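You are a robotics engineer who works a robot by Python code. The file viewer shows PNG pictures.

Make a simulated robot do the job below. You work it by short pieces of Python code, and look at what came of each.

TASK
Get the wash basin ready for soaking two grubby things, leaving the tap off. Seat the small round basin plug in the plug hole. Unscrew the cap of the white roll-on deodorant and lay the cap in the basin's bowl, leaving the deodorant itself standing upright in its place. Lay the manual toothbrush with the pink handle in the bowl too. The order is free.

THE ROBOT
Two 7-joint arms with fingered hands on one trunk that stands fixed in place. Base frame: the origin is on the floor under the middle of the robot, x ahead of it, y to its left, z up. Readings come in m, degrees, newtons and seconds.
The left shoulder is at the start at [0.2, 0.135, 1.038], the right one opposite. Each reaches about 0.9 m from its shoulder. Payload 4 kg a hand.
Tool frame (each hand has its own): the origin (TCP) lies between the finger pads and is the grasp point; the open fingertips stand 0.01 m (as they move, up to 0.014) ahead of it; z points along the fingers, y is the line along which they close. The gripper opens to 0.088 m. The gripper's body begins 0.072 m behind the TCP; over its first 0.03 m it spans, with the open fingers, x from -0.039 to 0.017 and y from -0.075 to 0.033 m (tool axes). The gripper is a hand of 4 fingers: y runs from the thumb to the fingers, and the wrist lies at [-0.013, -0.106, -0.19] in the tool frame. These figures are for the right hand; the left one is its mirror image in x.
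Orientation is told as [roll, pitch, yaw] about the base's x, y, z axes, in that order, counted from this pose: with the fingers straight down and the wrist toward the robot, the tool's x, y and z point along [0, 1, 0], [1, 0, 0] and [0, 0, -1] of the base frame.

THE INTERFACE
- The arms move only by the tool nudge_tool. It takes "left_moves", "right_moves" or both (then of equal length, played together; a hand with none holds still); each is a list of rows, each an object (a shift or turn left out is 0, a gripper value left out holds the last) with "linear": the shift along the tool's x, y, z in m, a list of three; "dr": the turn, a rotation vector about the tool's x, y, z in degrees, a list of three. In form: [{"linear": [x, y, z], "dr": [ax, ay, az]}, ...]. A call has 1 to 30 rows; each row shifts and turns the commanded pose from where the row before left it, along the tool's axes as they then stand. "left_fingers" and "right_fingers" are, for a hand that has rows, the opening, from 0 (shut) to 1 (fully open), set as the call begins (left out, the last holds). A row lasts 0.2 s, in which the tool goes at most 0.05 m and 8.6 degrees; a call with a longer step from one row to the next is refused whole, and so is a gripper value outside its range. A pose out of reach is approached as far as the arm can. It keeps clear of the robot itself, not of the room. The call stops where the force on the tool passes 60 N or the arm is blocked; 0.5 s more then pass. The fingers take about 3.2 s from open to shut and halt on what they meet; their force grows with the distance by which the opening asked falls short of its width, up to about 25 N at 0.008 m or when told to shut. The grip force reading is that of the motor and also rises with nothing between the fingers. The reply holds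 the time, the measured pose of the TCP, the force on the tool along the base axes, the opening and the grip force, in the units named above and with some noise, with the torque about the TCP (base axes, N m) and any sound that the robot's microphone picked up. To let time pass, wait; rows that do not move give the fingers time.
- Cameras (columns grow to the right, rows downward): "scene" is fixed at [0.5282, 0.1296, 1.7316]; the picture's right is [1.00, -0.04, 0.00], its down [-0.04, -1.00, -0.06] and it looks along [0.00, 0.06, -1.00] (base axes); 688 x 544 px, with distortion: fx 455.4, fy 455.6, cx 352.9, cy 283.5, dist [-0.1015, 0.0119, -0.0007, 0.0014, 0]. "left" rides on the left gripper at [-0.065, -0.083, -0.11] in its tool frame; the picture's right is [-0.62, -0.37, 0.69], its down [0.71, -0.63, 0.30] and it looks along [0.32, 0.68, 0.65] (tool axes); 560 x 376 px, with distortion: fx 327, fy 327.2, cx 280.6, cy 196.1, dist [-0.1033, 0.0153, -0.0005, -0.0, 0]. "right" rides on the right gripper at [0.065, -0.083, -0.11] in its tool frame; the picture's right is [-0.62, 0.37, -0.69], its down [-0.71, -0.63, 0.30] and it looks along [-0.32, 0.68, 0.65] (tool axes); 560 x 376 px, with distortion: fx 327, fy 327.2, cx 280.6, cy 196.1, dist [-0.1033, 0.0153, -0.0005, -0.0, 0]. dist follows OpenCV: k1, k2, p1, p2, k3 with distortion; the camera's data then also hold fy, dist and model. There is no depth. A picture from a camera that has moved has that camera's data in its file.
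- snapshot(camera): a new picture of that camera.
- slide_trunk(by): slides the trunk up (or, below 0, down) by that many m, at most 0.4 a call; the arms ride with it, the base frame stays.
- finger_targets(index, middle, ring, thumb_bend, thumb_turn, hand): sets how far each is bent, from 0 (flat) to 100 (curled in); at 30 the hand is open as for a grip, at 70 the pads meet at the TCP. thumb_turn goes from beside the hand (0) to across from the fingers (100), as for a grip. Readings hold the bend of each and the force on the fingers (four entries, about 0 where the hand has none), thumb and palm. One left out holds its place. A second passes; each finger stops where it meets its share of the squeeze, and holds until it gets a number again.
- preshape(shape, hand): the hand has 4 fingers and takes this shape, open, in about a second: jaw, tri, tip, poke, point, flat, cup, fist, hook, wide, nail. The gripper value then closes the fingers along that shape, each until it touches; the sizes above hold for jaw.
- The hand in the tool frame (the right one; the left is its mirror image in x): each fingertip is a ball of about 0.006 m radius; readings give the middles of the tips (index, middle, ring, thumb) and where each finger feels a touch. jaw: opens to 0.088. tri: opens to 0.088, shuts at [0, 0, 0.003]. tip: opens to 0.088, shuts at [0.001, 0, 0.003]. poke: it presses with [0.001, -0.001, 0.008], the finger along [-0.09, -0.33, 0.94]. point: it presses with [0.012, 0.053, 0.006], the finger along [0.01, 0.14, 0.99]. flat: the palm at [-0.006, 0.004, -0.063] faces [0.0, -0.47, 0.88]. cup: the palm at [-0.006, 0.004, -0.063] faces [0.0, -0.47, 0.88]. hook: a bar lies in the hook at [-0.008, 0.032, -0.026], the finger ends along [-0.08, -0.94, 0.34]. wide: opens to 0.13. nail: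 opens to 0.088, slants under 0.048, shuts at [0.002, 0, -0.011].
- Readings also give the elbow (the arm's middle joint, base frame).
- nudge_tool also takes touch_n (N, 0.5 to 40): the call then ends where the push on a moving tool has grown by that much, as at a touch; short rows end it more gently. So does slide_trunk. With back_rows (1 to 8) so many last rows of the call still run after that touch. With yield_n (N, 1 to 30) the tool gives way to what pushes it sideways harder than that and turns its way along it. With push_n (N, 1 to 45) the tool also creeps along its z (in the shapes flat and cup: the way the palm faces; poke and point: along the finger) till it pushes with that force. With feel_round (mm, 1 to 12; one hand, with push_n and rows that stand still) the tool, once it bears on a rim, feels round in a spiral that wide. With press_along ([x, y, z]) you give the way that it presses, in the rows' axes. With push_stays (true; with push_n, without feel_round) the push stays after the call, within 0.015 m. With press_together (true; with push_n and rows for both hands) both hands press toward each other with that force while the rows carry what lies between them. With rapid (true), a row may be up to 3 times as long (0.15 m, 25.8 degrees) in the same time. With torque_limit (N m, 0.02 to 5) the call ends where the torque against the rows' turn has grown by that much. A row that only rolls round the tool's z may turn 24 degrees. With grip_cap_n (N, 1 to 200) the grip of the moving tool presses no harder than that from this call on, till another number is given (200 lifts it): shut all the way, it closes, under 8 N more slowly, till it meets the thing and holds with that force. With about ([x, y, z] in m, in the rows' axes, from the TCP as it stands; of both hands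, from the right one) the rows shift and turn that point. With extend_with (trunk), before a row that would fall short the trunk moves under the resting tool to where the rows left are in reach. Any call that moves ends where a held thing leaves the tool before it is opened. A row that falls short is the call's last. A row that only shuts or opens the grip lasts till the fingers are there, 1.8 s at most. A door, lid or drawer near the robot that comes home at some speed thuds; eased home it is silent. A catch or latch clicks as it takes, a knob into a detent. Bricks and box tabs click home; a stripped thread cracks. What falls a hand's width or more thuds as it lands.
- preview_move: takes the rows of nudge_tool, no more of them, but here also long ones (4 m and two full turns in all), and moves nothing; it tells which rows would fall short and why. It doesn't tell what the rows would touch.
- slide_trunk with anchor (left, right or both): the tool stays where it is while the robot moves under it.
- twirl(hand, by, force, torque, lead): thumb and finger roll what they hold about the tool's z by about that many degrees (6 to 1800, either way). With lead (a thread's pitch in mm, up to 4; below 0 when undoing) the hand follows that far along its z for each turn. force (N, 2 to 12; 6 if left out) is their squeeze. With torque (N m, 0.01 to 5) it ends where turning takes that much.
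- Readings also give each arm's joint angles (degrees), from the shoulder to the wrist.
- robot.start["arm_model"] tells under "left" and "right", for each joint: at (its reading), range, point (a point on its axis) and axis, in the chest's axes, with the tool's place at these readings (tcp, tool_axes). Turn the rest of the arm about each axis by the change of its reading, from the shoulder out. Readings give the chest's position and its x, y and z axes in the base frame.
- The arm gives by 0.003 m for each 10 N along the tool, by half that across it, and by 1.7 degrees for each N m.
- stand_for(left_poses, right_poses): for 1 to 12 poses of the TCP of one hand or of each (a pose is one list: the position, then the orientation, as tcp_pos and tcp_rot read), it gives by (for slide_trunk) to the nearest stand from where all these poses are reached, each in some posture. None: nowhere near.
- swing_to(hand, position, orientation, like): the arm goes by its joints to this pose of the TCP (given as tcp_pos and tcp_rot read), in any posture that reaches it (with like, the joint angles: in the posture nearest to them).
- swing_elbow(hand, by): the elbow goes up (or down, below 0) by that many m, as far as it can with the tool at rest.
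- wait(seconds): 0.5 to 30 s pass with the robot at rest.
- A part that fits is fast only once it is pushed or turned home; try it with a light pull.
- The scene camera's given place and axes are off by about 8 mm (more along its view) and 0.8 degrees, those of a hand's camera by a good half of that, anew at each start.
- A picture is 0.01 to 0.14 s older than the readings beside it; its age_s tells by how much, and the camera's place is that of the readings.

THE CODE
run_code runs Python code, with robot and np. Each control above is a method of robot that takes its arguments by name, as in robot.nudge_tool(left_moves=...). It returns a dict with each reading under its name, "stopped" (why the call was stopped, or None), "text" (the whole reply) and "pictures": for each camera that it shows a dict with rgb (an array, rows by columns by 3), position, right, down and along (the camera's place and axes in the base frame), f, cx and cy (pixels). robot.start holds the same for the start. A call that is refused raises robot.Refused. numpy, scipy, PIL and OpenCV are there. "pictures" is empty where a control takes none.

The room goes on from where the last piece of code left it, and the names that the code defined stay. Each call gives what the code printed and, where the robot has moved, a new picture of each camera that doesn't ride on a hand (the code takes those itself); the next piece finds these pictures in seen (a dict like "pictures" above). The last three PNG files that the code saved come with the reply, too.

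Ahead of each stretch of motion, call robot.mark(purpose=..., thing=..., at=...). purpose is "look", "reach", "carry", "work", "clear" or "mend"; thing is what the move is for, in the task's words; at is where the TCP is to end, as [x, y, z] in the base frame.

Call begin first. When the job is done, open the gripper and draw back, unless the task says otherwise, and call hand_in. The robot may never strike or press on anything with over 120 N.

Request:
begin()

```text
The code runs in /workdir/runs/start0.
clock: 0.0
left_tcp_pos: [0.5172, 0.4023, 1.1538]
left_tcp_rot: [0.0, 0.1, 0.0]
left_contact_force: [-0.1, -0.3, 0.2]
left_ft_torque: [-0.03, -0.02, 0.03]
left_width: 0.0877
left_grip_force: 0.1
left_shape: jaw
left_bend: [30.0, 30.0, 30.0, 30.0, 97.0]
left_finger forces: [0.0, 0.0, 0.0, 0.0, 0.0, 0.0]
left_fingertips: [[-0.0051, 0.0489, 0.0016], [0.0091, 0.0498, 0.0034], [0.0236, 0.0498, 0.0002], [-0.0005, -0.0492, 0.0007]]
left_joint angles: [52.2, -0.7, -1.1, 107.1, 35.9, 55.2, -69.4]
left_elbow: [0.2179, 0.1608, 1.4009]
right_tcp_pos: [0.4931, -0.0971, 1.142]
right_tcp_rot: [0.1, 0.1, 0.0]
right_contact_force: [-0.2, -0.5, -0.5]
right_ft_torque: [-0.02, 0.02, 0.01]
right_width: 0.0875
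right_grip_force: 0.0
right_shape: jaw
right_bend: [30.0, 30.0, 30.0, 30.0, 97.0]
right_finger forces: [0.0, 0.0, 0.0, 0.0, 0.1, 0.0]
right_fingertips: [[0.0061, 0.0494, 0.0019], [-0.0088, 0.0509, 0.003], [-0.0223, 0.0496, 0.0003], [-0.0002, -0.0505, 0.0008]]
right_joint angles: [-11.2, -27.0, -2.3, 131.5, -10.1, 39.1, 14.6]
right_elbow: [0.0711, -0.1603, 1.377]
trunk travel left (down, up): [-0.493, 0.277]
chest position: [0.2013, 0.0001, 1.0381]
chest axes: [[1.0, -0.0002, -0.0009], [0.0002, 1.0, -0.0002], [0.0009, 0.0002, 1.0]]
at 0 s; pictures: scene
```

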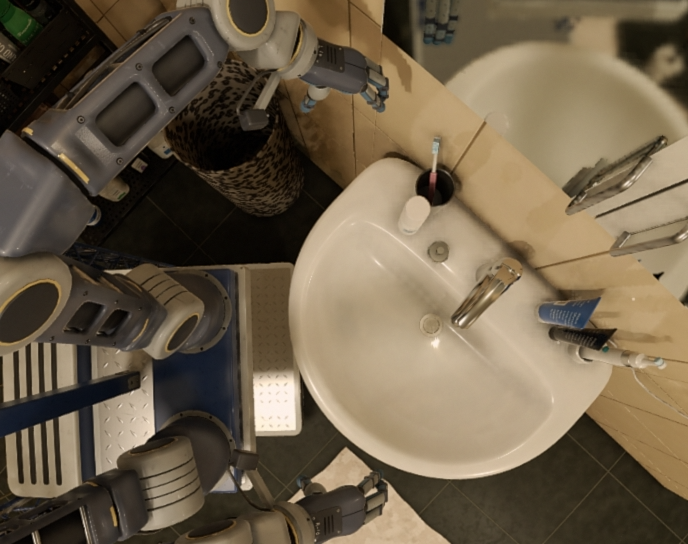

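```python
import numpy as np, cv2
from PIL import Image
print(robot.start.keys())
print(robot.start['arm_model'])
P={}
for c in ['scene','left','right']:
    r=robot.snapshot(camera=c)
    p=r['pictures'][c]
    P[c]=p
    print(c,{k:v for k,v in p.items() if k!='rgb'})
s=P['scene']['rgb']
Image.fromarray(s[110:360,330:560]).resize((920,1000),Image.LANCZOS).save('s.png')
Image.fromarray(P['left']['rgb']).resize((1120,752),Image.LANCZOS).save('l.png')
Image.fromarray(P['right']['rgb']).resize((1120,752),Image.LANCZOS).save('r.png')
```

```text
dict_keys(['stopped', 'text', 'clock', 'left_tcp_pos', 'left_tcp_rot', 'left_contact_force', 'left_ft_torque', 'left_width', 'left_grip_force', 'left_shape', 'left_bend', 'left_finger forces', 'left_fingertips', 'left_joint angles', 'left_elbow', 'right_tcp_pos', 'right_tcp_rot', 'right_contact_force', 'right_ft_torque', 'right_width', 'right_grip_force', 'right_shape', 'right_bend', 'right_finger forces', 'right_fingertips', 'right_joint angles', 'right_elbow', 'trunk travel left (down, up)', 'chest position', 'chest axes', 'pictures', 'arm_model'])
{'left': {'at': [52.18, -0.73, -1.07, 107.11, 35.95, 55.2, -69.42], 'range': [[-124.0, 124.0], [-84.0, 118.0], [-147.0, 147.0], [2.0, 147.0], [-164.0, 164.0], [-115.0, 115.0], [-172.0, 172.0]], 'point': [[-0.0008, 0.1349, -0.1495], [-0.001, 0.1348, 0.0005], [-0.0019, 0.1337, 0.1086], [0.018, 0.1608, 0.3613], [0.083, 0.2478, 0.3681], [0.2078, 0.4149, 0.3069], [0.25, 0.4149, 0.251]], 'axis': [[-0.0009, -0.0002, 1.0], [-0.7899, 0.6132, -0.0006], [0.0087, 0.0102, -0.9999], [-0.8013, 0.5983, -0.0009], [-0.5743, -0.7687, 0.2814], [-0.7471, 0.3517, -0.564], [-0.6025, -0.0001, 0.7981]], 'slides': [False, False, False, False, False, False, False], 'tcp': [0.3139, 0.4023, 0.1172], 'tool_axes': [[0.0001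, 1.0, 0.0002], [1.0, -0.0001, 0.0009], [0.0009, 0.0002, -1.0]]}, 'right': {'at': [-11.24, -26.96, -2.27, 131.53, -10.11, 39.14, 14.65], 'range': [[-124.0, 124.0], [-84.0, 118.0], [-147.0, 147.0], [2.0, 147.0], [-164.0, 164.0], [-115.0, 115.0], [-172.0, 172.0]], 'point': [[-0.0008, -0.1351, -0.1496], [-0.001, -0.1352, 0.0004], [-0.0491, -0.1447, 0.0968], [-0.1289, -0.1621, 0.3383], [-0.022, -0.1449, 0.3485], [0.1855, -0.1103, 0.294], [0.2277, -0.1103, 0.2381]], 'axis': [[0.0009, 0.0002, -1.0], [-0.1948, 0.9808, 0.0], [-0.4455, -0.0885, 0.8909], [-0.1601, 0.9869, 0.018], [0.9548, 0.1594, -0.2509], [-0.2016, 0.9676, -0.1522], [0.6026, 0.0, -0.7981]], 'slides': [False, False, False, False, False, False, False], 'tcp': [0.2916, -0.0976, 0.1043], 'tool_axes': [[0.0002, 1.0, 0.0002], [1.0, -0.0002, 0.001], [0.001, 0.0002, -1.0]]}}
scene {'position': array([0.5282, 0.1296, 1.7316]), 'right': array([ 0.9993, -0.038 ,  0.    ]), 'down': array([-0.0379, -0.9972, -0.0647]), 'along': array([ 0.0025,  0.0646, -0.9979]), 'f': 455.4, 'cx': 352.9, 'cy': 283.5, 'fy': 455.6, 'dist': array([-0.1015,  0.0119, -0.0007,  0.0014,  0.    ]), 'model': 'radial', 'age_s': 0.041}
left {'position': array([0.4335, 0.3365, 1.2629]), 'right': array([-0.3694, -0.6206, -0.6916]), 'down': array([-0.6306,  0.7141, -0.3039]), 'along': array([ 0.6825,  0.3239, -0.6553]), 'f': 327.0, 'cx': 280.6, 'cy': 196.1, 'fy': 327.2, 'dist': array([-0.1033,  0.0153, -0.0005, -0.    ,  0.    ]), 'model': 'radial', 'age_s': 0.028}
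right {'position': array([ 0.4114, -0.0317,  1.2519]), 'right': array([ 0.3687, -0.6201,  0.6925]), 'down': array([-0.6309, -0.714 , -0.3034]), 'along': array([ 0.6826, -0.3251, -0.6545]), 'f': 327.0, 'cx': 280.6, 'cy': 196.1, 'fy': 327.2, 'dist': array([-0.1033,  0.0153, -0.0005, -0.    ,  0.    ]), 'model': 'radial', 'age_s': 0.041}
at 0 s; pictures: s.png, l.png, r.png
```

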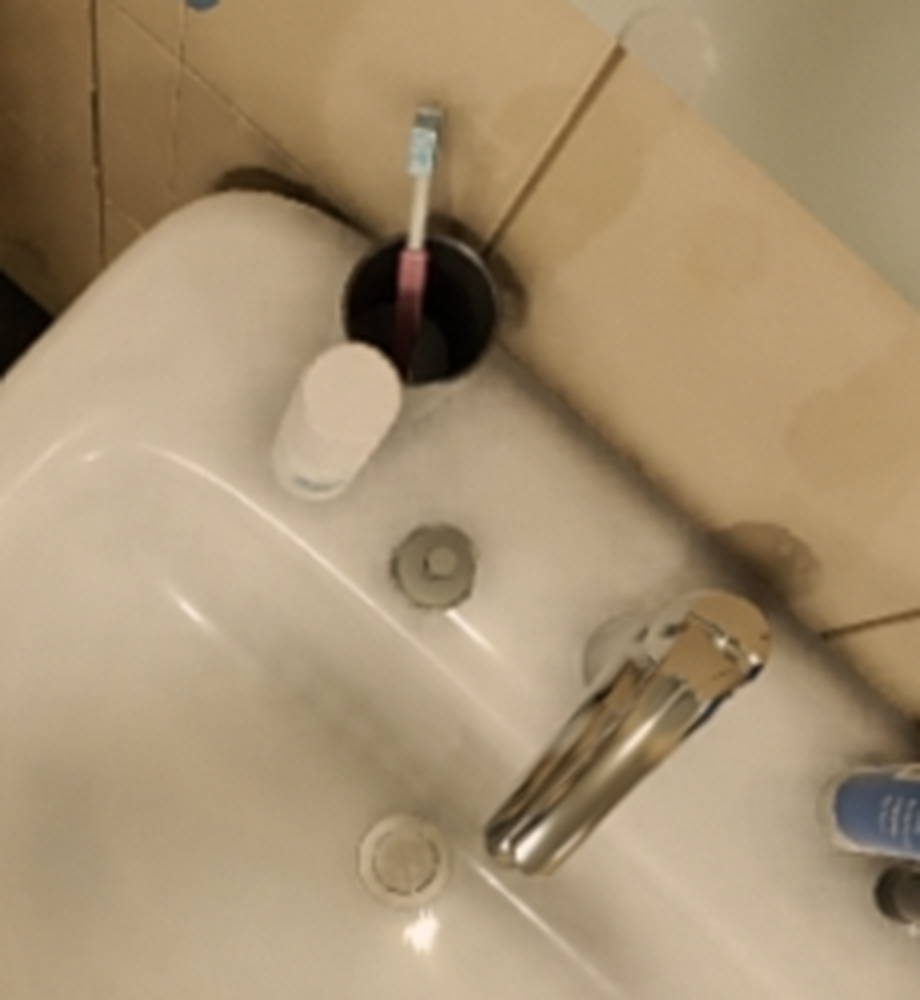

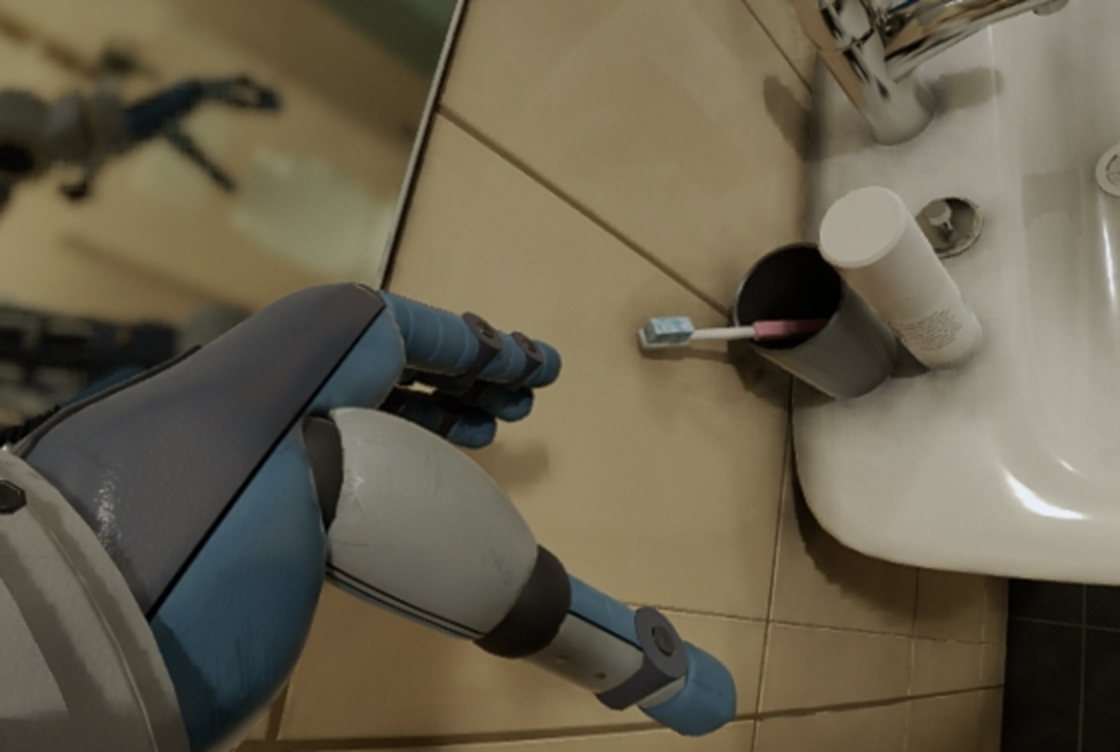

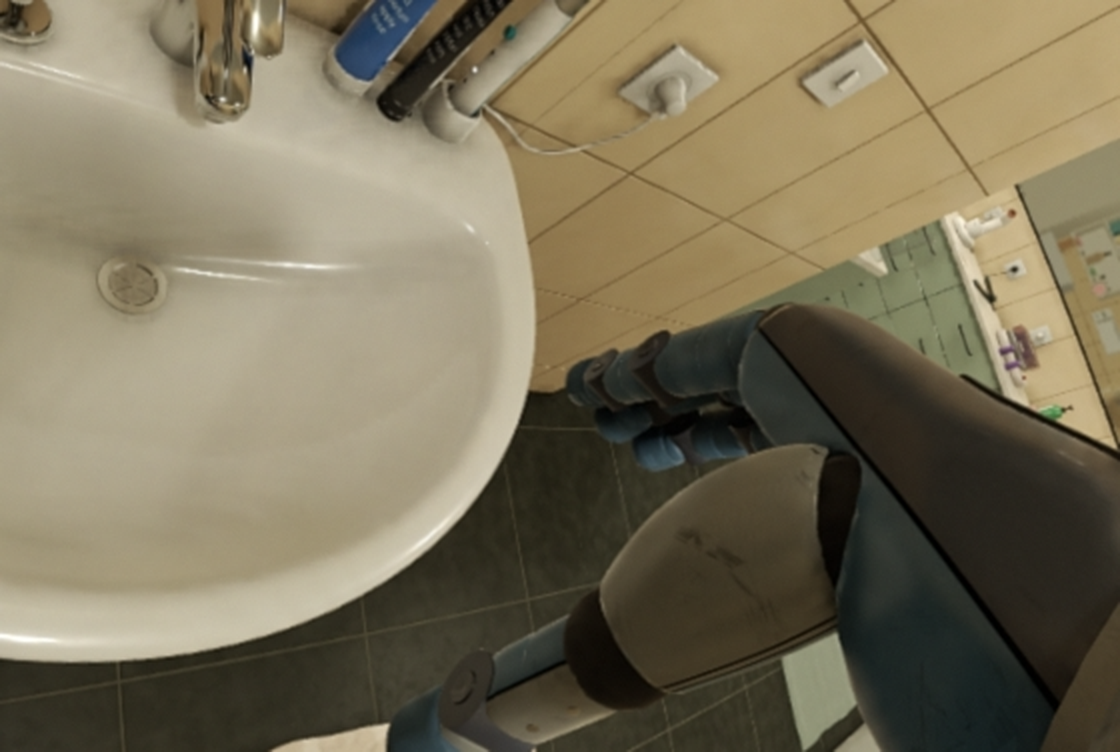

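```python
from scipy.spatial.transform import Rotation as Rot
def ray(p,u,v):
    K=np.array([[p['f'],0,p['cx']],[0,p['fy'],p['cy']],[0,0,1]])
    x=cv2.undistortPoints(np.array([[[u,v]]],float),K,np.array(p['dist']),None,None,None) [0,0] if False else cv2.undistortPointsIter(np.array([[[u,v]]],float),K,np.array(p['dist']),None,None,(3,100,1e-9))[0,0]
    d=x[0]*np.array(p['right'])+x[1]*np.array(p['down'])+np.array(p['along'])
    return np.array(p['position']),d/np.linalg.norm(d)
def proj(p,X):
    X=np.atleast_2d(np.array(X,float))
    R=np.array([p['right'],p['down'],p['along']])
    Xc=(X-p['position'])@R.T
    K=np.array([[p['f'],0,p['cx']],[0,p['fy'],p['cy']],[0,0,1]])
    return cv2.projectPoints(Xc,np.zeros(3),np.zeros(3),K,np.array(p['dist']))[0][:,0]
def tri(obs):
    A=np.zeros((3,3));b=np.zeros(3);rs=[]
    for p,u,v in obs:
        o,d=ray(p,u,v);M=np.eye(3)-np.outer(d,d);A+=M;b+=M@o;rs.append((o,M))
    X=np.linalg.solve(A,b)
    return X.round(4),[round(float(np.linalg.norm(M@(X-o))),4) for o,M in rs]
def onz(p,u,v,z):
    o,d=ray(p,u,v);return (o+d*(z-o[2])/d[2]).round(4)
def crop(p,u0,v0,u1,v1,k,name,grid=10,pts=None,gain=1.0):
    im=p['rgb'][v0:v1,u0:u1]
    im=np.clip(im.astype(float)*gain,0,255).astype(np.uint8)
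    im=cv2.resize(im,None,fx=k,fy=k,interpolation=cv2.INTER_CUBIC)
    im=np.ascontiguousarray(im)
    if grid:
        for u in range((u0//grid+1)*grid,u1,grid):
            x=int((u-u0+0.5)*k);cv2.line(im,(x,0),(x,8),(255,255,0),1);cv2.putText(im,str(u),(x-12,20),0,0.38,(255,255,0),1)
            for v in range((v0//grid+1)*grid,v1,grid):
                cv2.circle(im,(x,int((v-v0+0.5)*k)),1,(0,255,0),-1)
        for v in range((v0//grid+1)*grid,v1,grid):
            y=int((v-v0+0.5)*k);cv2.line(im,(0,y),(8,y),(255,255,0),1);cv2.putText(im,str(v),(10,y+4),0,0.38,(255,255,0),1)
    if pts is not None:
        for u,v in proj(p,pts):
            cv2.circle(im,(int((u-u0+0.5)*k),int((v-v0+0.5)*k)),1,(255,0,0),-1)
    Image.fromarray(im).save(name)
def avg(c,n=8):
    ps=[robot.snapshot(camera=c)['pictures'][c] for i in range(n)]
    p=dict(ps[0]);p['rgb']=np.mean([q['rgb'].astype(float) for q in ps],0).round().astype(np.uint8)
    for k in ['position','right','down','along']: p[k]=np.mean([q[k] for q in ps],0)
    return p
P0={c:avg(c) for c in P}
crop(P0['scene'],385,125,475,275,8,'s.png')
crop(P0['left'],305,70,560,215,5,'l.png',gain=1.5)
crop(P0['right'],0,0,160,170,6,'r.png',gain=1.2)
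```

```text
at 0 s; pictures: s.png, l.png, r.png
```

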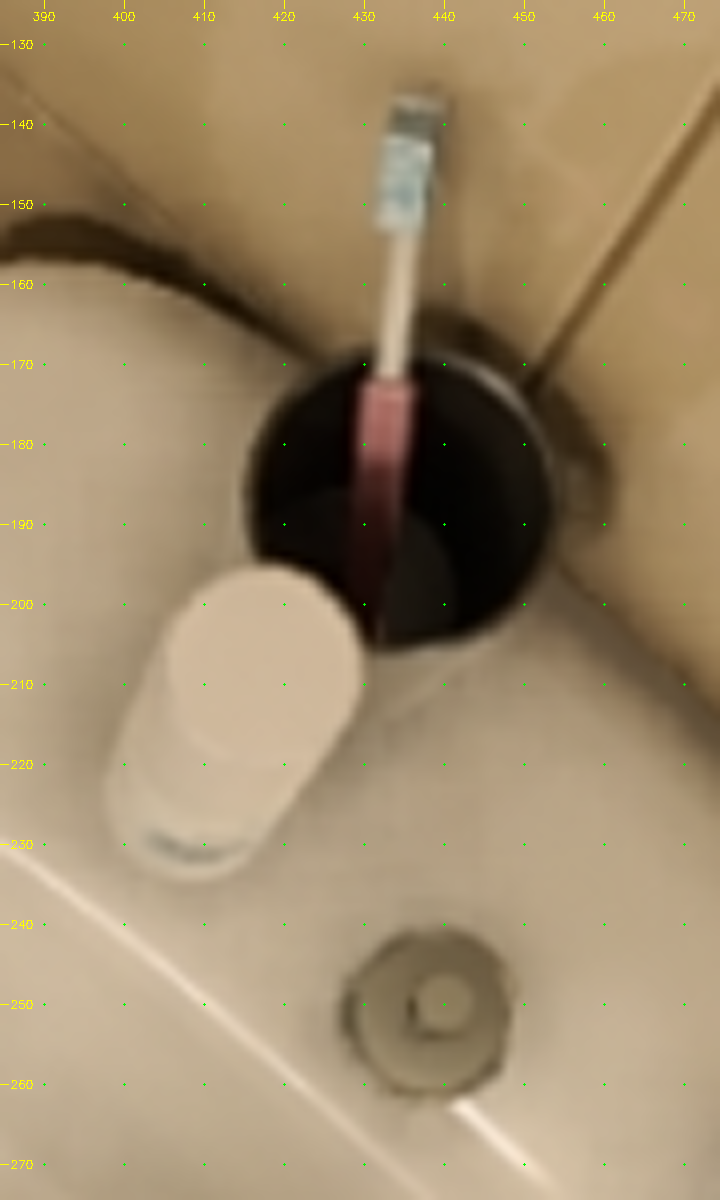

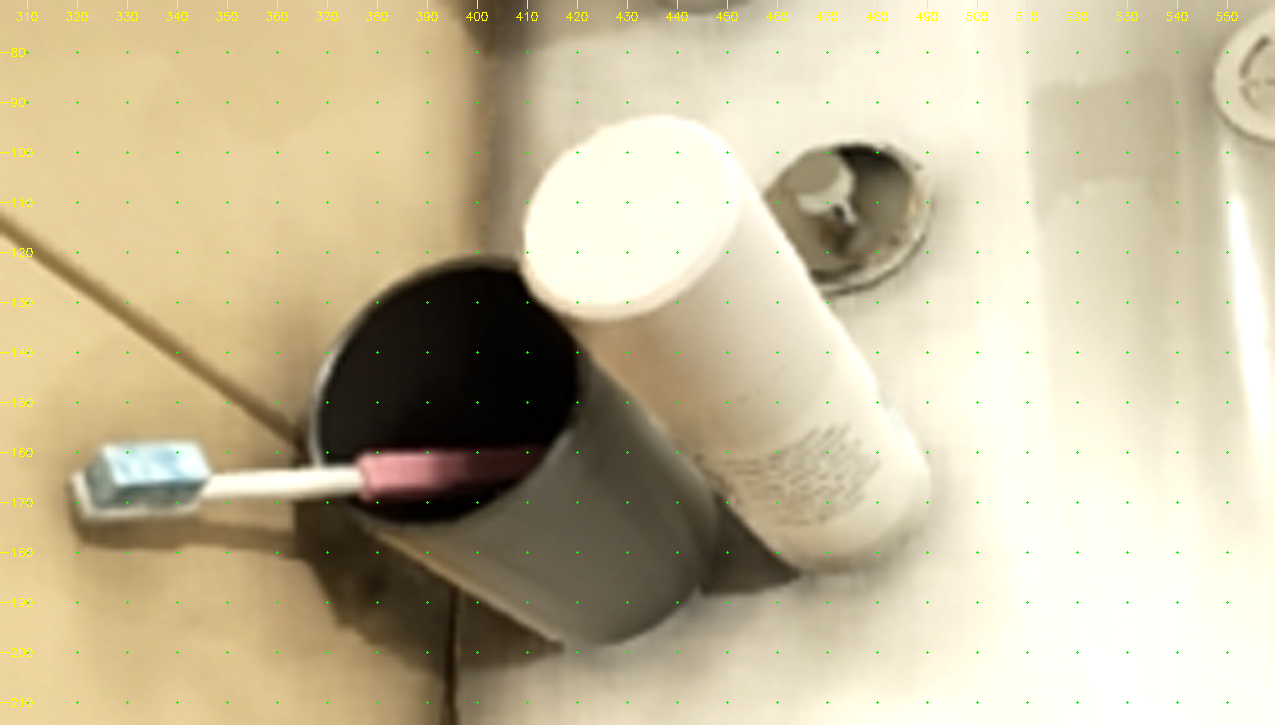

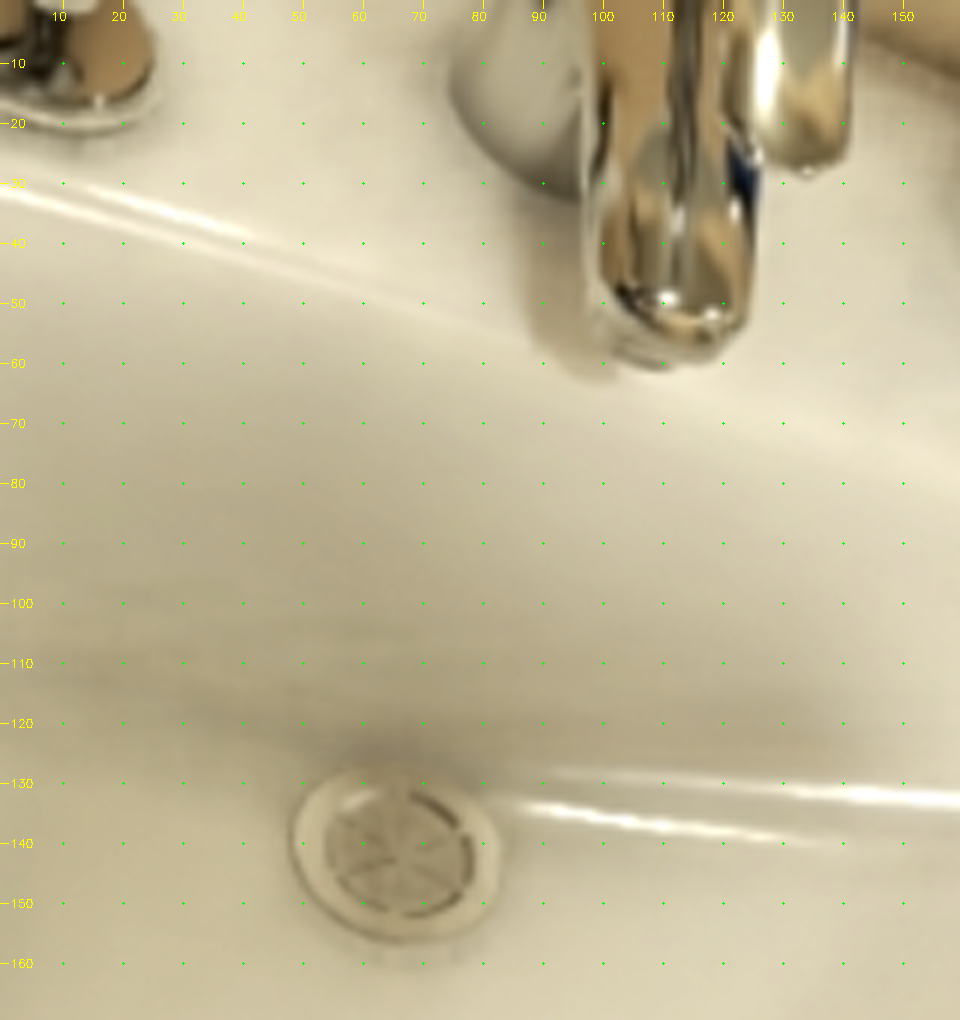

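```python
S,L,Rr=P0['scene'],P0['left'],P0['right']
print('deo top',tri([(S,417.5,207.3),(L,431,112)]))
print('plug knob top',tri([(S,440,249.8),(L,468.5,104.5)]))
print('plug disc',tri([(S,438.3,251.1),(L,472.5,112),(Rr,8,3)]))
print('drain',tri([(S,430.5,324.5),(Rr,65.5,142),(L,561,85)]))
print('drain',tri([(S,430.5,324.5),(Rr,65.5,142)]))
print('brush pink top',tri([(S,433,172),(L,377,165)]))
print('brush tip',tri([(S,436.7,137),(L,319.5,168.5)]))
print('cup top',tri([(S,434.5,187),(L,394,147.5)]))
crop(S,410,245,540,345,8,'s.png')
crop(L,400,0,560,130,7,'l.png',gain=1.2)
crop(L,400,80,500,200,9,'r.png',gain=1.25)
```

```text
deo top (array([0.6376, 0.2937, 0.9955]), [0.0057, 0.0057])
plug knob top (array([0.6944, 0.2384, 0.873 ]), [0.0061, 0.0061])
plug disc (array([0.6958, 0.2385, 0.8449]), [0.0075, 0.0059, 0.0044])
drain (array([0.7009, 0.0898, 0.6896]), [0.0076, 0.0092, 0.0073])
drain (array([0.7115, 0.0952, 0.6485]), [0.0001, 0.0001])
brush pink top (array([0.6773, 0.3678, 0.9463]), [0.0049, 0.0049])
brush tip (array([0.6745, 0.4056, 1.0168]), [0.0035, 0.0035])
cup top (array([0.6779, 0.3404, 0.9457]), [0.0055, 0.0055])
at 0 s; pictures: s.png, l.png, r.png
```

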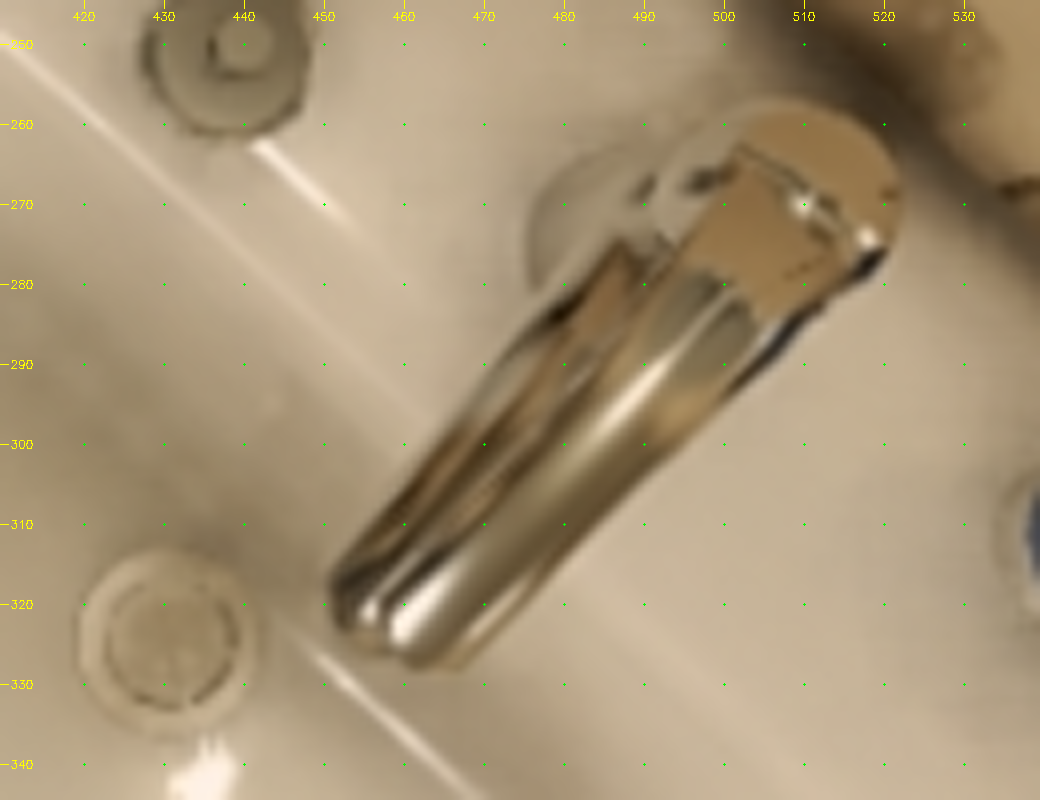

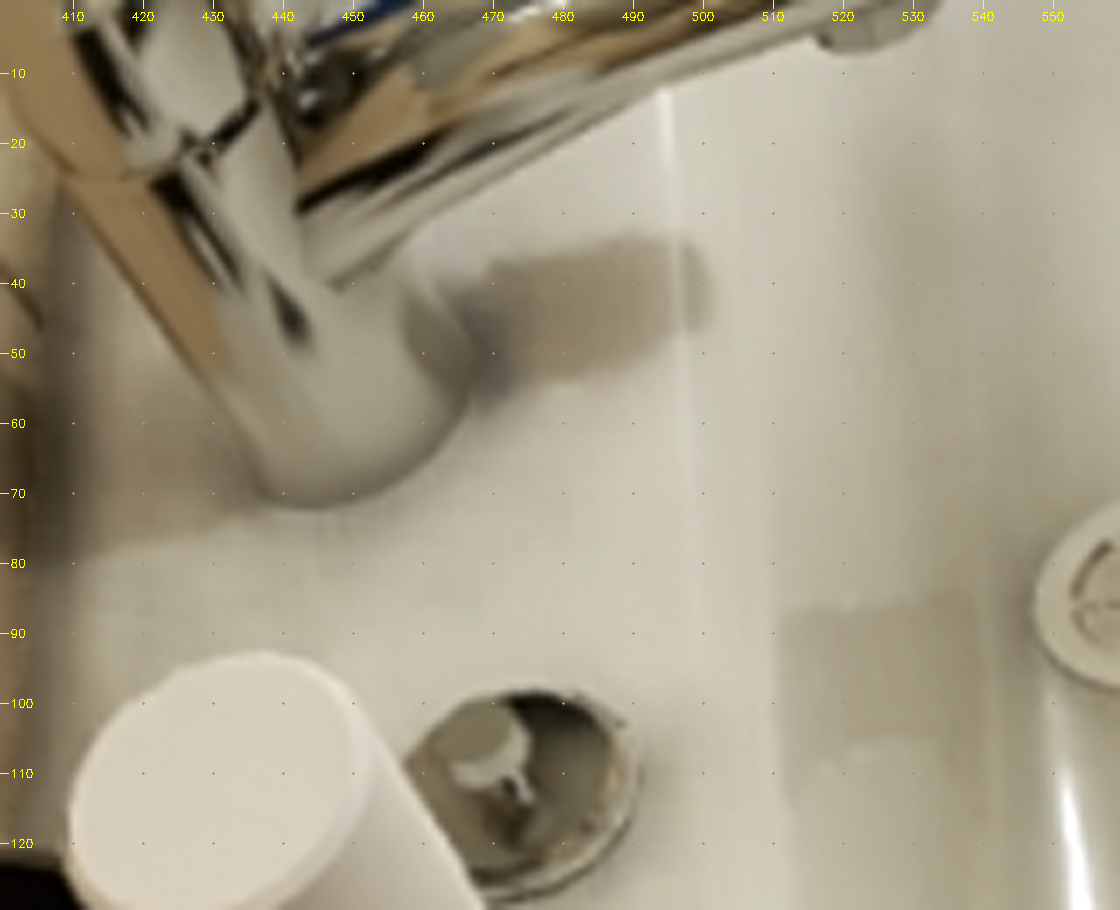

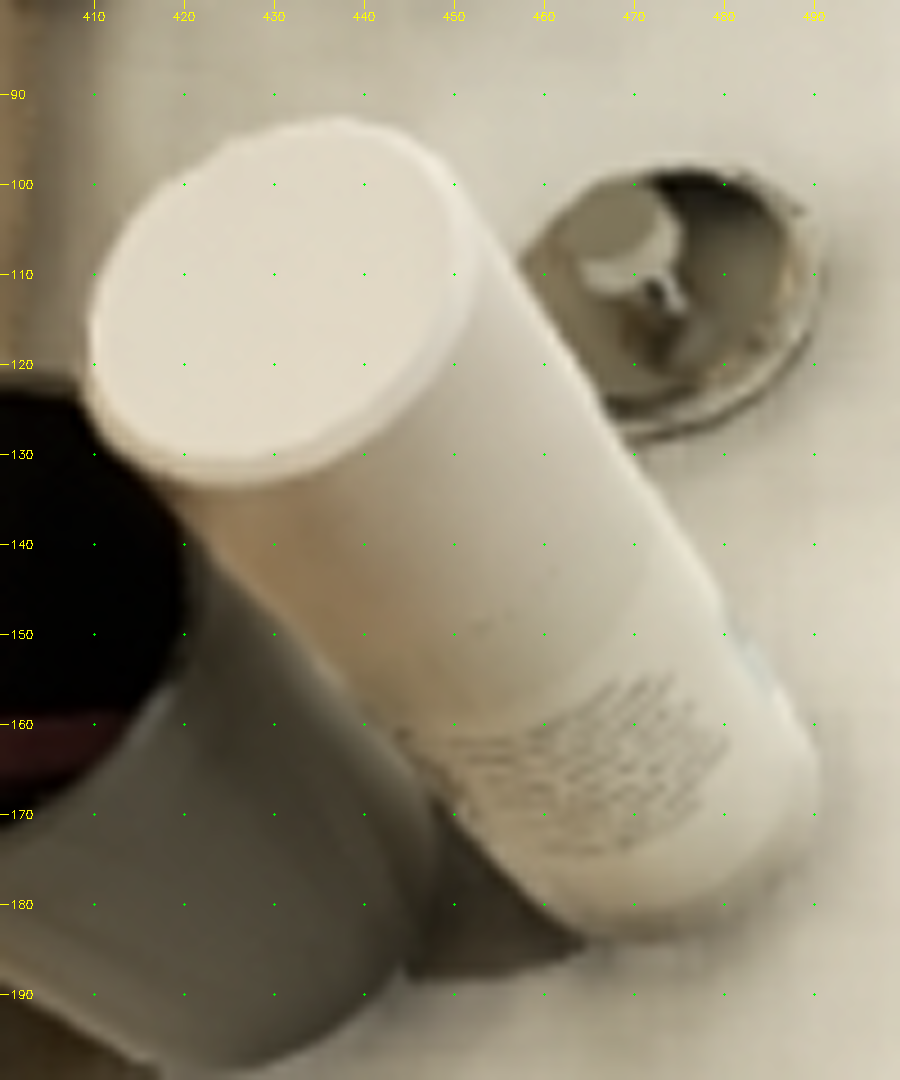

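```python
R0=np.array([[0,1,0],[1,0,0],[0,0,-1.]]).T
def Rof(rpy): return Rot.from_euler('xyz',rpy,degrees=True).as_matrix()@R0
def rpyof(R): return Rot.from_matrix(R@R0.T).as_euler('xyz',degrees=True)
st=robot.start
def tips(r,h):
    return np.array(r[h+'_tcp_pos'])+np.array(r[h+'_fingertips'])@Rof(r[h+'_tcp_rot']).T
TL,TR=tips(st,'left'),tips(st,'right')
print(proj(S,TL),proj(S,TR),proj(L,TL),proj(Rr,TR))
crop(S,290,50,400,125,9,'a.png',pts=TL,gain=1.4)
crop(S,290,460,400,535,9,'b.png',pts=TR,gain=1.6)
a=np.vstack([np.array(Image.open('a.png')),np.array(Image.open('b.png'))]);
crop(L,200,150,380,376,5,'l.png',pts=TL,gain=1.8)
crop(Rr,180,150,360,376,5,'r.png',pts=TR,gain=1.8)
Image.fromarray(a).save('s.png')
r=robot.snapshot(camera='left');print(r.keys(), r['text'])
```

```text
[[373.86902006 109.48308865]
 [374.01722598 100.01486332]
 [373.65659825  88.70296751]
 [299.89147967 108.79063673]] [[370.58045361 483.05909214]
 [372.14192724 494.00764059]
 [371.62233006 505.11296002]
 [293.52467682 490.68098301]] [[262.65620436 184.28375215]
 [249.63205651 202.18151495]
 [231.0436947  218.04095854]
 [342.17982602 354.7156307 ]] [[294.30856555 184.54559835]
 [309.42817255 202.35054595]
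 [325.82456667 218.8205287 ]
 [213.42472855 363.17440341]]
dict_keys(['stopped', 'text', 'taken', 'pictures']) taken
at 0 s; pictures: l.png, r.png, s.png
```

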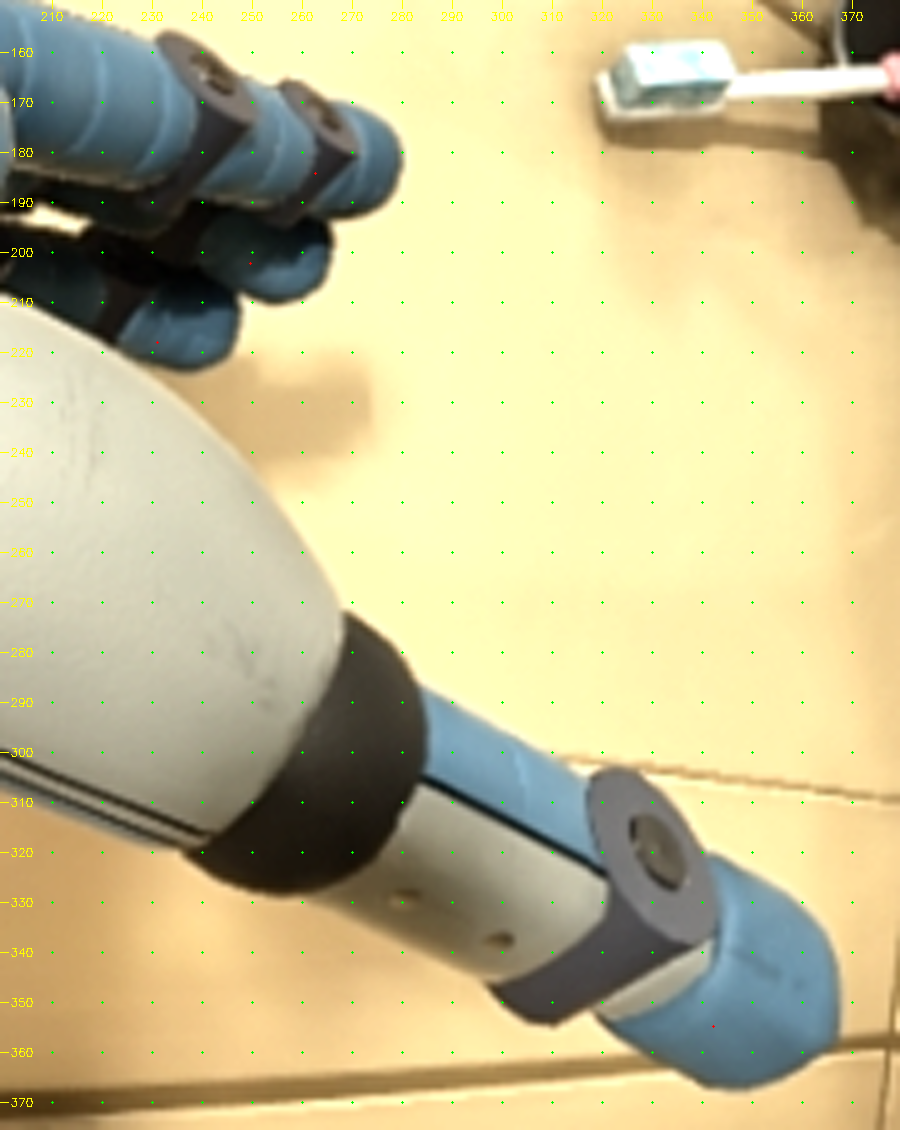

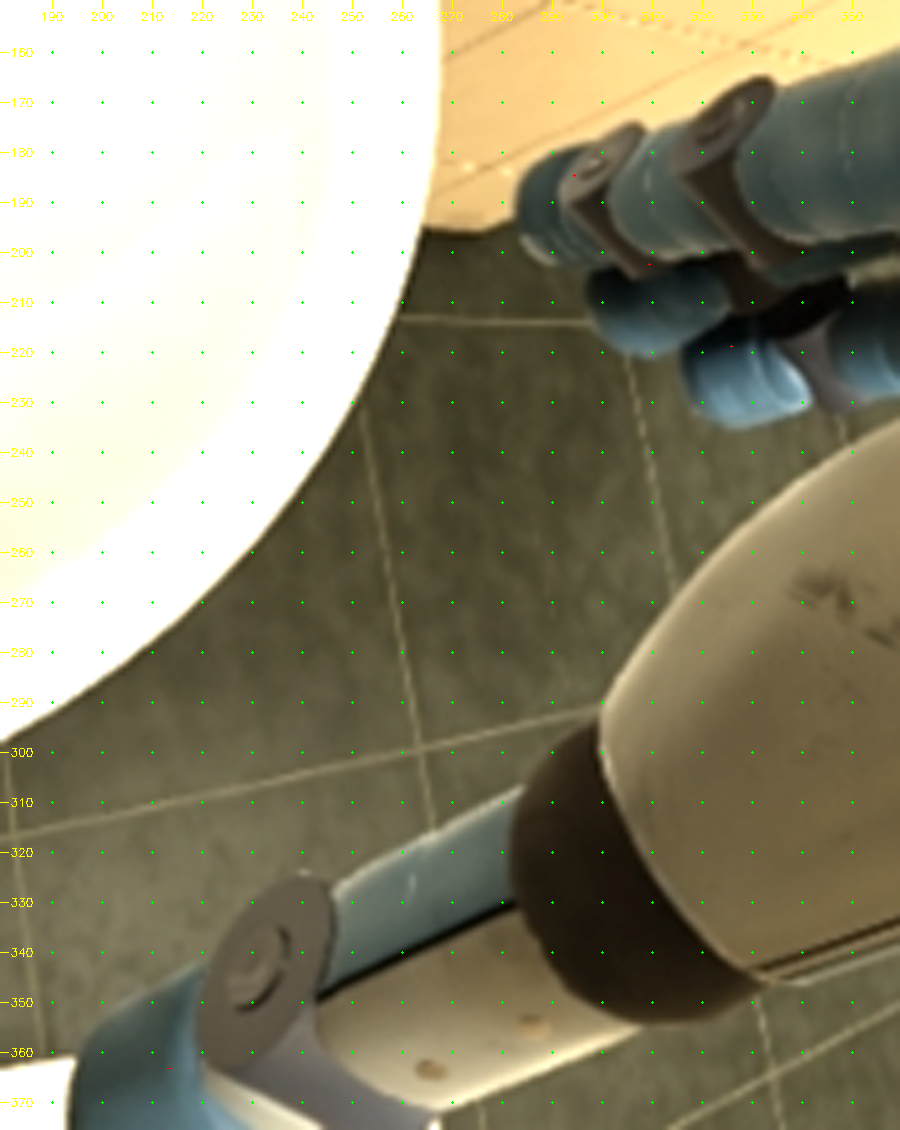

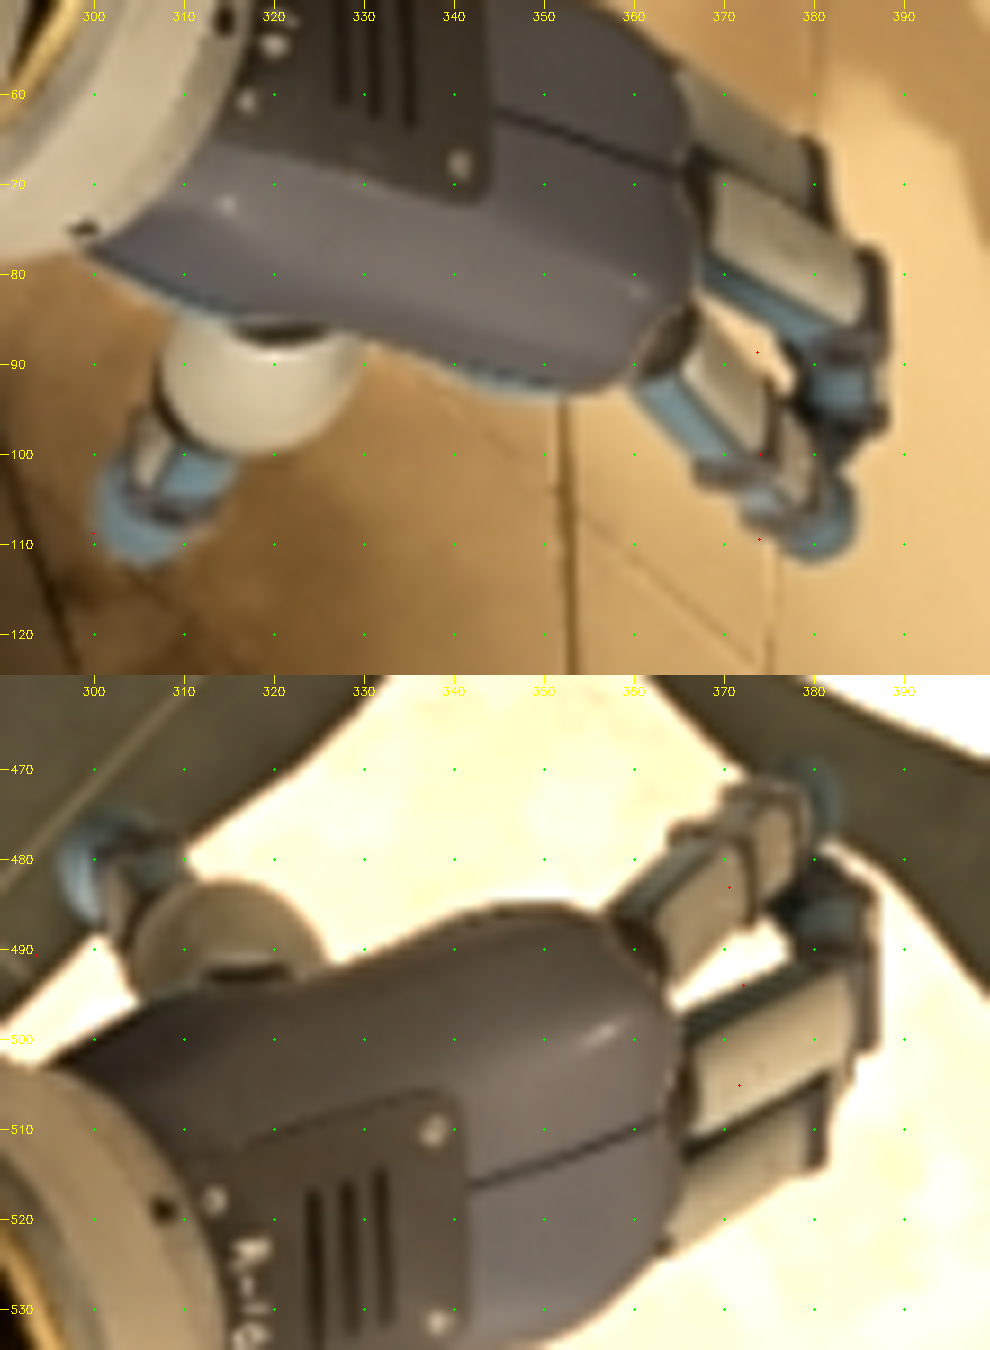

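```python
from scipy.optimize import least_squares
for c in P0: P0[c]['cam']=c
CORR={c:np.zeros(6) for c in P0}
def fix(p,corr=None):
    c=(corr or CORR)[p['cam']]
    R=np.array([p['right'],p['down'],p['along']]).T
    U,_,Vt=np.linalg.svd(R);R=U@Vt
    q=dict(p);q['position']=np.array(p['position'])+R@c[:3]
    R2=R@Rot.from_rotvec(c[3:]).as_matrix()
    q['right'],q['down'],q['along']=R2.T
    return q
KN=[(S,TL[0],379.7,106.8,1.2),(S,TL[3],305.3,107,1.2),(S,TR[0],378.3,474.3,1.2),(S,TR[3],301.5,480.7,1.2),
(L,TL[0],269.5,182,1.5),(L,TL[1],256,199.5,1.5),(L,TL[2],237.5,213.5,1.5),(L,TL[3],348,347,3),
(Rr,TR[0],293.5,191,1.5),(Rr,TR[1],308,209.5,1.5),(Rr,TR[2],326.5,224.5,1.5),(Rr,TR[3],213,370,4)]
LM={'deo':[(S,417.5,207.3,.6),(L,430.5,111.7,.8)],
'knob':[(S,440,249.8,.5),(L,467.8,104,.6)],
'disc':[(S,438.3,251.1,.6),(L,473,112.3,1.2),(Rr,7,2,3)],
'drain':[(S,430.4,324.8,.5),(Rr,65.5,141.8,.6),(L,562,84.5,2)],
'pink':[(S,433,172,.6),(L,377,165,1)],
'btip':[(S,436.7,137,1),(L,319.5,168.5,1)],
'cup':[(S,434.5,187,.6),(L,394,147.5,1.2)]}
def bundle():
    names=list(LM);cams=['scene','left','right']
    x0=np.concatenate([CORR[c] for c in cams]+[tri([(fix(o[0]),o[1],o[2]) for o in LM[n]])[0] for n in names])
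    def f(x):
        corr={c:x[6*i:6*i+6] for i,c in enumerate(cams)}
        res=[]
        for c in cams:
            k=1 if c=='scene' else .55
            res+=list(corr[c]/(k*np.array([.005,.005,.008,.009,.009,.009])))
        for p,X,u,v,s in KN: res+=list((proj(fix(p,corr),X)[0]-[u,v])/s)
        for i,n in enumerate(names):
            for p,u,v,s in LM[n]: res+=list((proj(fix(p,corr),x[18+3*i:21+3*i])[0]-[u,v])/s)
        return np.array(res)
    sol=least_squares(f,x0,x_scale=0.01)
    cov=np.sqrt(np.diag(np.linalg.inv(sol.jac.T@sol.jac)))
    for i,c in enumerate(cams):
        CORR[c]=sol.x[6*i:6*i+6];print(c,(CORR[c][:3]*1000).round(1),np.degrees(CORR[c][3:]).round(2))
    out={}
    for i,n in enumerate(names):
        out[n]=sol.x[18+3*i:21+3*i]
        print(n,out[n].round(4),(cov[18+3*i:21+3*i]*1000).round(1),[ (proj(fix(p),out[n])[0]-[u,v]).round(1).tolist() for p,u,v,s in LM[n]])
    print('cost',2*sol.cost,len(sol.fun)-len(x0))
    return out
X=bundle()
Image.fromarray(cv2.resize(S['rgb'],None,fx=2,fy=2,interpolation=cv2.INTER_CUBIC)).save('s.png')
```

```text
scene [ -4.5   5.  -10.4] [-0.2  -0.38  0.2 ]
left [-3.6  1.4 -3.5] [-0.1   0.12  0.14]
right [-0.3 -3.   0.6] [0.15 0.22 0.07]
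deo [0.6322 0.2915 0.9979] [1.7 1.1 2.8] [[-0.1, 0.2], [-0.2, 0.0]]
knob [0.6898 0.2355 0.8731] [2.3 1.3 4.2] [[0.0, -0.0], [0.0, -0.0]]
disc [0.6901 0.2357 0.8513] [2.5 1.5 4.8] [[-0.2, 0.1], [-0.6, -0.1], [0.1, 1.1]]
drain [0.6925 0.087  0.6991] [3.1 1.7 6.8] [[0.2, -0.2], [0.2, -0.1], [4.0, 1.7]]
pink [0.6705 0.3654 0.9511] [2.3 1.5 4. ] [[0.0, -0.0], [0.1, -0.0]]
btip [0.6669 0.4029 1.0234] [2.7 1.6 3.4] [[0.1, -0.6], [0.4, -0.2]]
cup [0.6718 0.3382 0.949 ] [2.3 1.5 4.1] [[-0.1, 0.1], [-0.4, 0.1]]
cost 23.382614504887965 35
at 0 s; pictures: s.png
```

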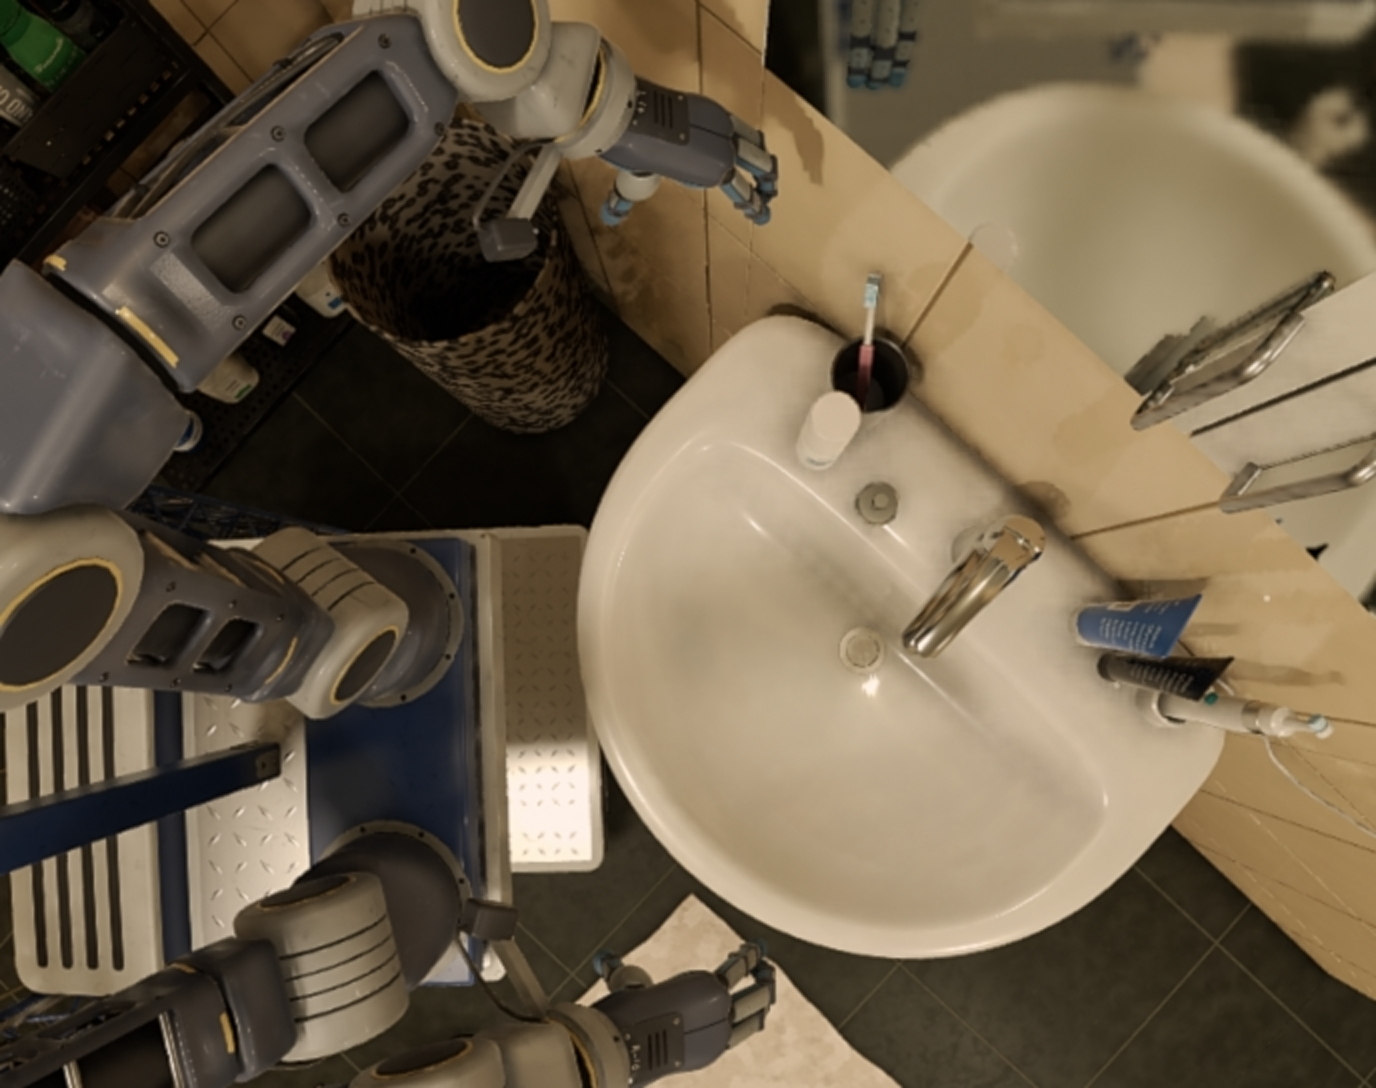

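```python
LM['drain']=LM['drain'][:2]+[(L,563,85.5,4)]
X=bundle()
Sf,Lf,Rf=fix(S),fix(L),fix(Rr)
print('wall joint',tri([(Sf,485.7,121.3),(Lf,219.7,53.7)]))
for u,v in [(608,315),(690,380),(1175,825),(1330,972)]: print('floor',onz(Sf,u/2,v/2,0))
print('spout',tri([(Sf,455,323),(Rf,113,53)]))
print('lever',tri([(Sf,462,326),(Rf,134,27)]))
print('tap base',tri([(Sf,488.5,276),(Lf,450,56),(Rf,96,15)]))
print('tap top',onz(Sf,508,271,0.99))
def circ(c,r,n=40): 
    a=np.linspace(0,2*np.pi,n,endpoint=False);return np.array(c)+r*np.c_[np.cos(a),np.sin(a),0*a]
d=X['deo'];k=X['knob'];cu=X['cup'];dr=X['drain']
pts=np.vstack([circ(d,.020),circ([d[0],d[1],.845],.021),circ([d[0],d[1],.92],.021),circ(k,.007,16),circ(X['disc'],.02),circ(cu,.034),circ([cu[0],cu[1],.845],.03),circ(dr,.027),circ(dr,.019)])
crop(Sf,385,160,475,345,7,'s.png',pts=pts)
crop(Lf,350,80,500,210,7,'l.png',gain=1.25,pts=pts)
g=cv2.cvtColor(L['rgb'][80:200,400:500],cv2.COLOR_RGB2GRAY).astype(np.float32)
hp=g-cv2.GaussianBlur(g,(0,0),3)
Image.fromarray(cv2.resize(np.clip(128+hp*20,0,255).astype(np.uint8),None,fx=9,fy=9,interpolation=cv2.INTER_CUBIC)).save('r.png')
```

```text
scene [ -3.7   5.2 -10.6] [-0.17 -0.46  0.22]
left [-3.4  1.5 -3.5] [-0.05  0.04  0.02]
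right [-0.1 -3.1  0.3] [0.11 0.16 0.03]
deo [0.632  0.2916 0.999 ] [1.7 1.1 2.9] [[-0.1, 0.2], [-0.2, 0.0]]
knob [0.6893 0.2358 0.8753] [2.3 1.3 4.3] [[0.1, -0.2], [0.2, -0.0]]
disc [0.6896 0.2358 0.8529] [2.5 1.5 4.8] [[-0.1, 0.1], [-0.3, 0.0], [0.5, 0.1]]
drain [0.6916 0.0871 0.6988] [3.3 1.8 7.8] [[-0.0, -0.1], [0.1, -0.0], [4.2, 1.8]]
pink [0.6701 0.3652 0.9525] [2.3 1.5 4. ] [[0.0, -0.0], [0.1, -0.0]]
btip [0.6667 0.4028 1.0241] [2.6 1.6 3.4] [[0.1, -0.6], [0.4, -0.2]]
cup [0.6714 0.3381 0.9505] [2.3 1.5 4.2] [[-0.0, 0.1], [-0.3, 0.1]]
cost 17.847893461100423 35
wall joint (array([0.7062, 0.3699, 1.1628]), [0.0019, 0.0019])
floor [0.3424 0.7367 0.    ]
floor [0.4987 0.5981 0.    ]
floor [ 1.4032 -0.3076  0.    ]
floor [ 1.7197 -0.6266  0.    ]
spout (array([0.7002, 0.0953, 0.9251]), [0.0009, 0.0009])
lever (array([0.7006, 0.0911, 0.9783]), [0.0014, 0.0014])
tap base (array([0.7876, 0.1828, 0.8515]), [0.0005, 0.0014, 0.0019])
tap top [0.7797 0.1806 0.99  ]
at 0 s; pictures: s.png, l.png, r.png
```

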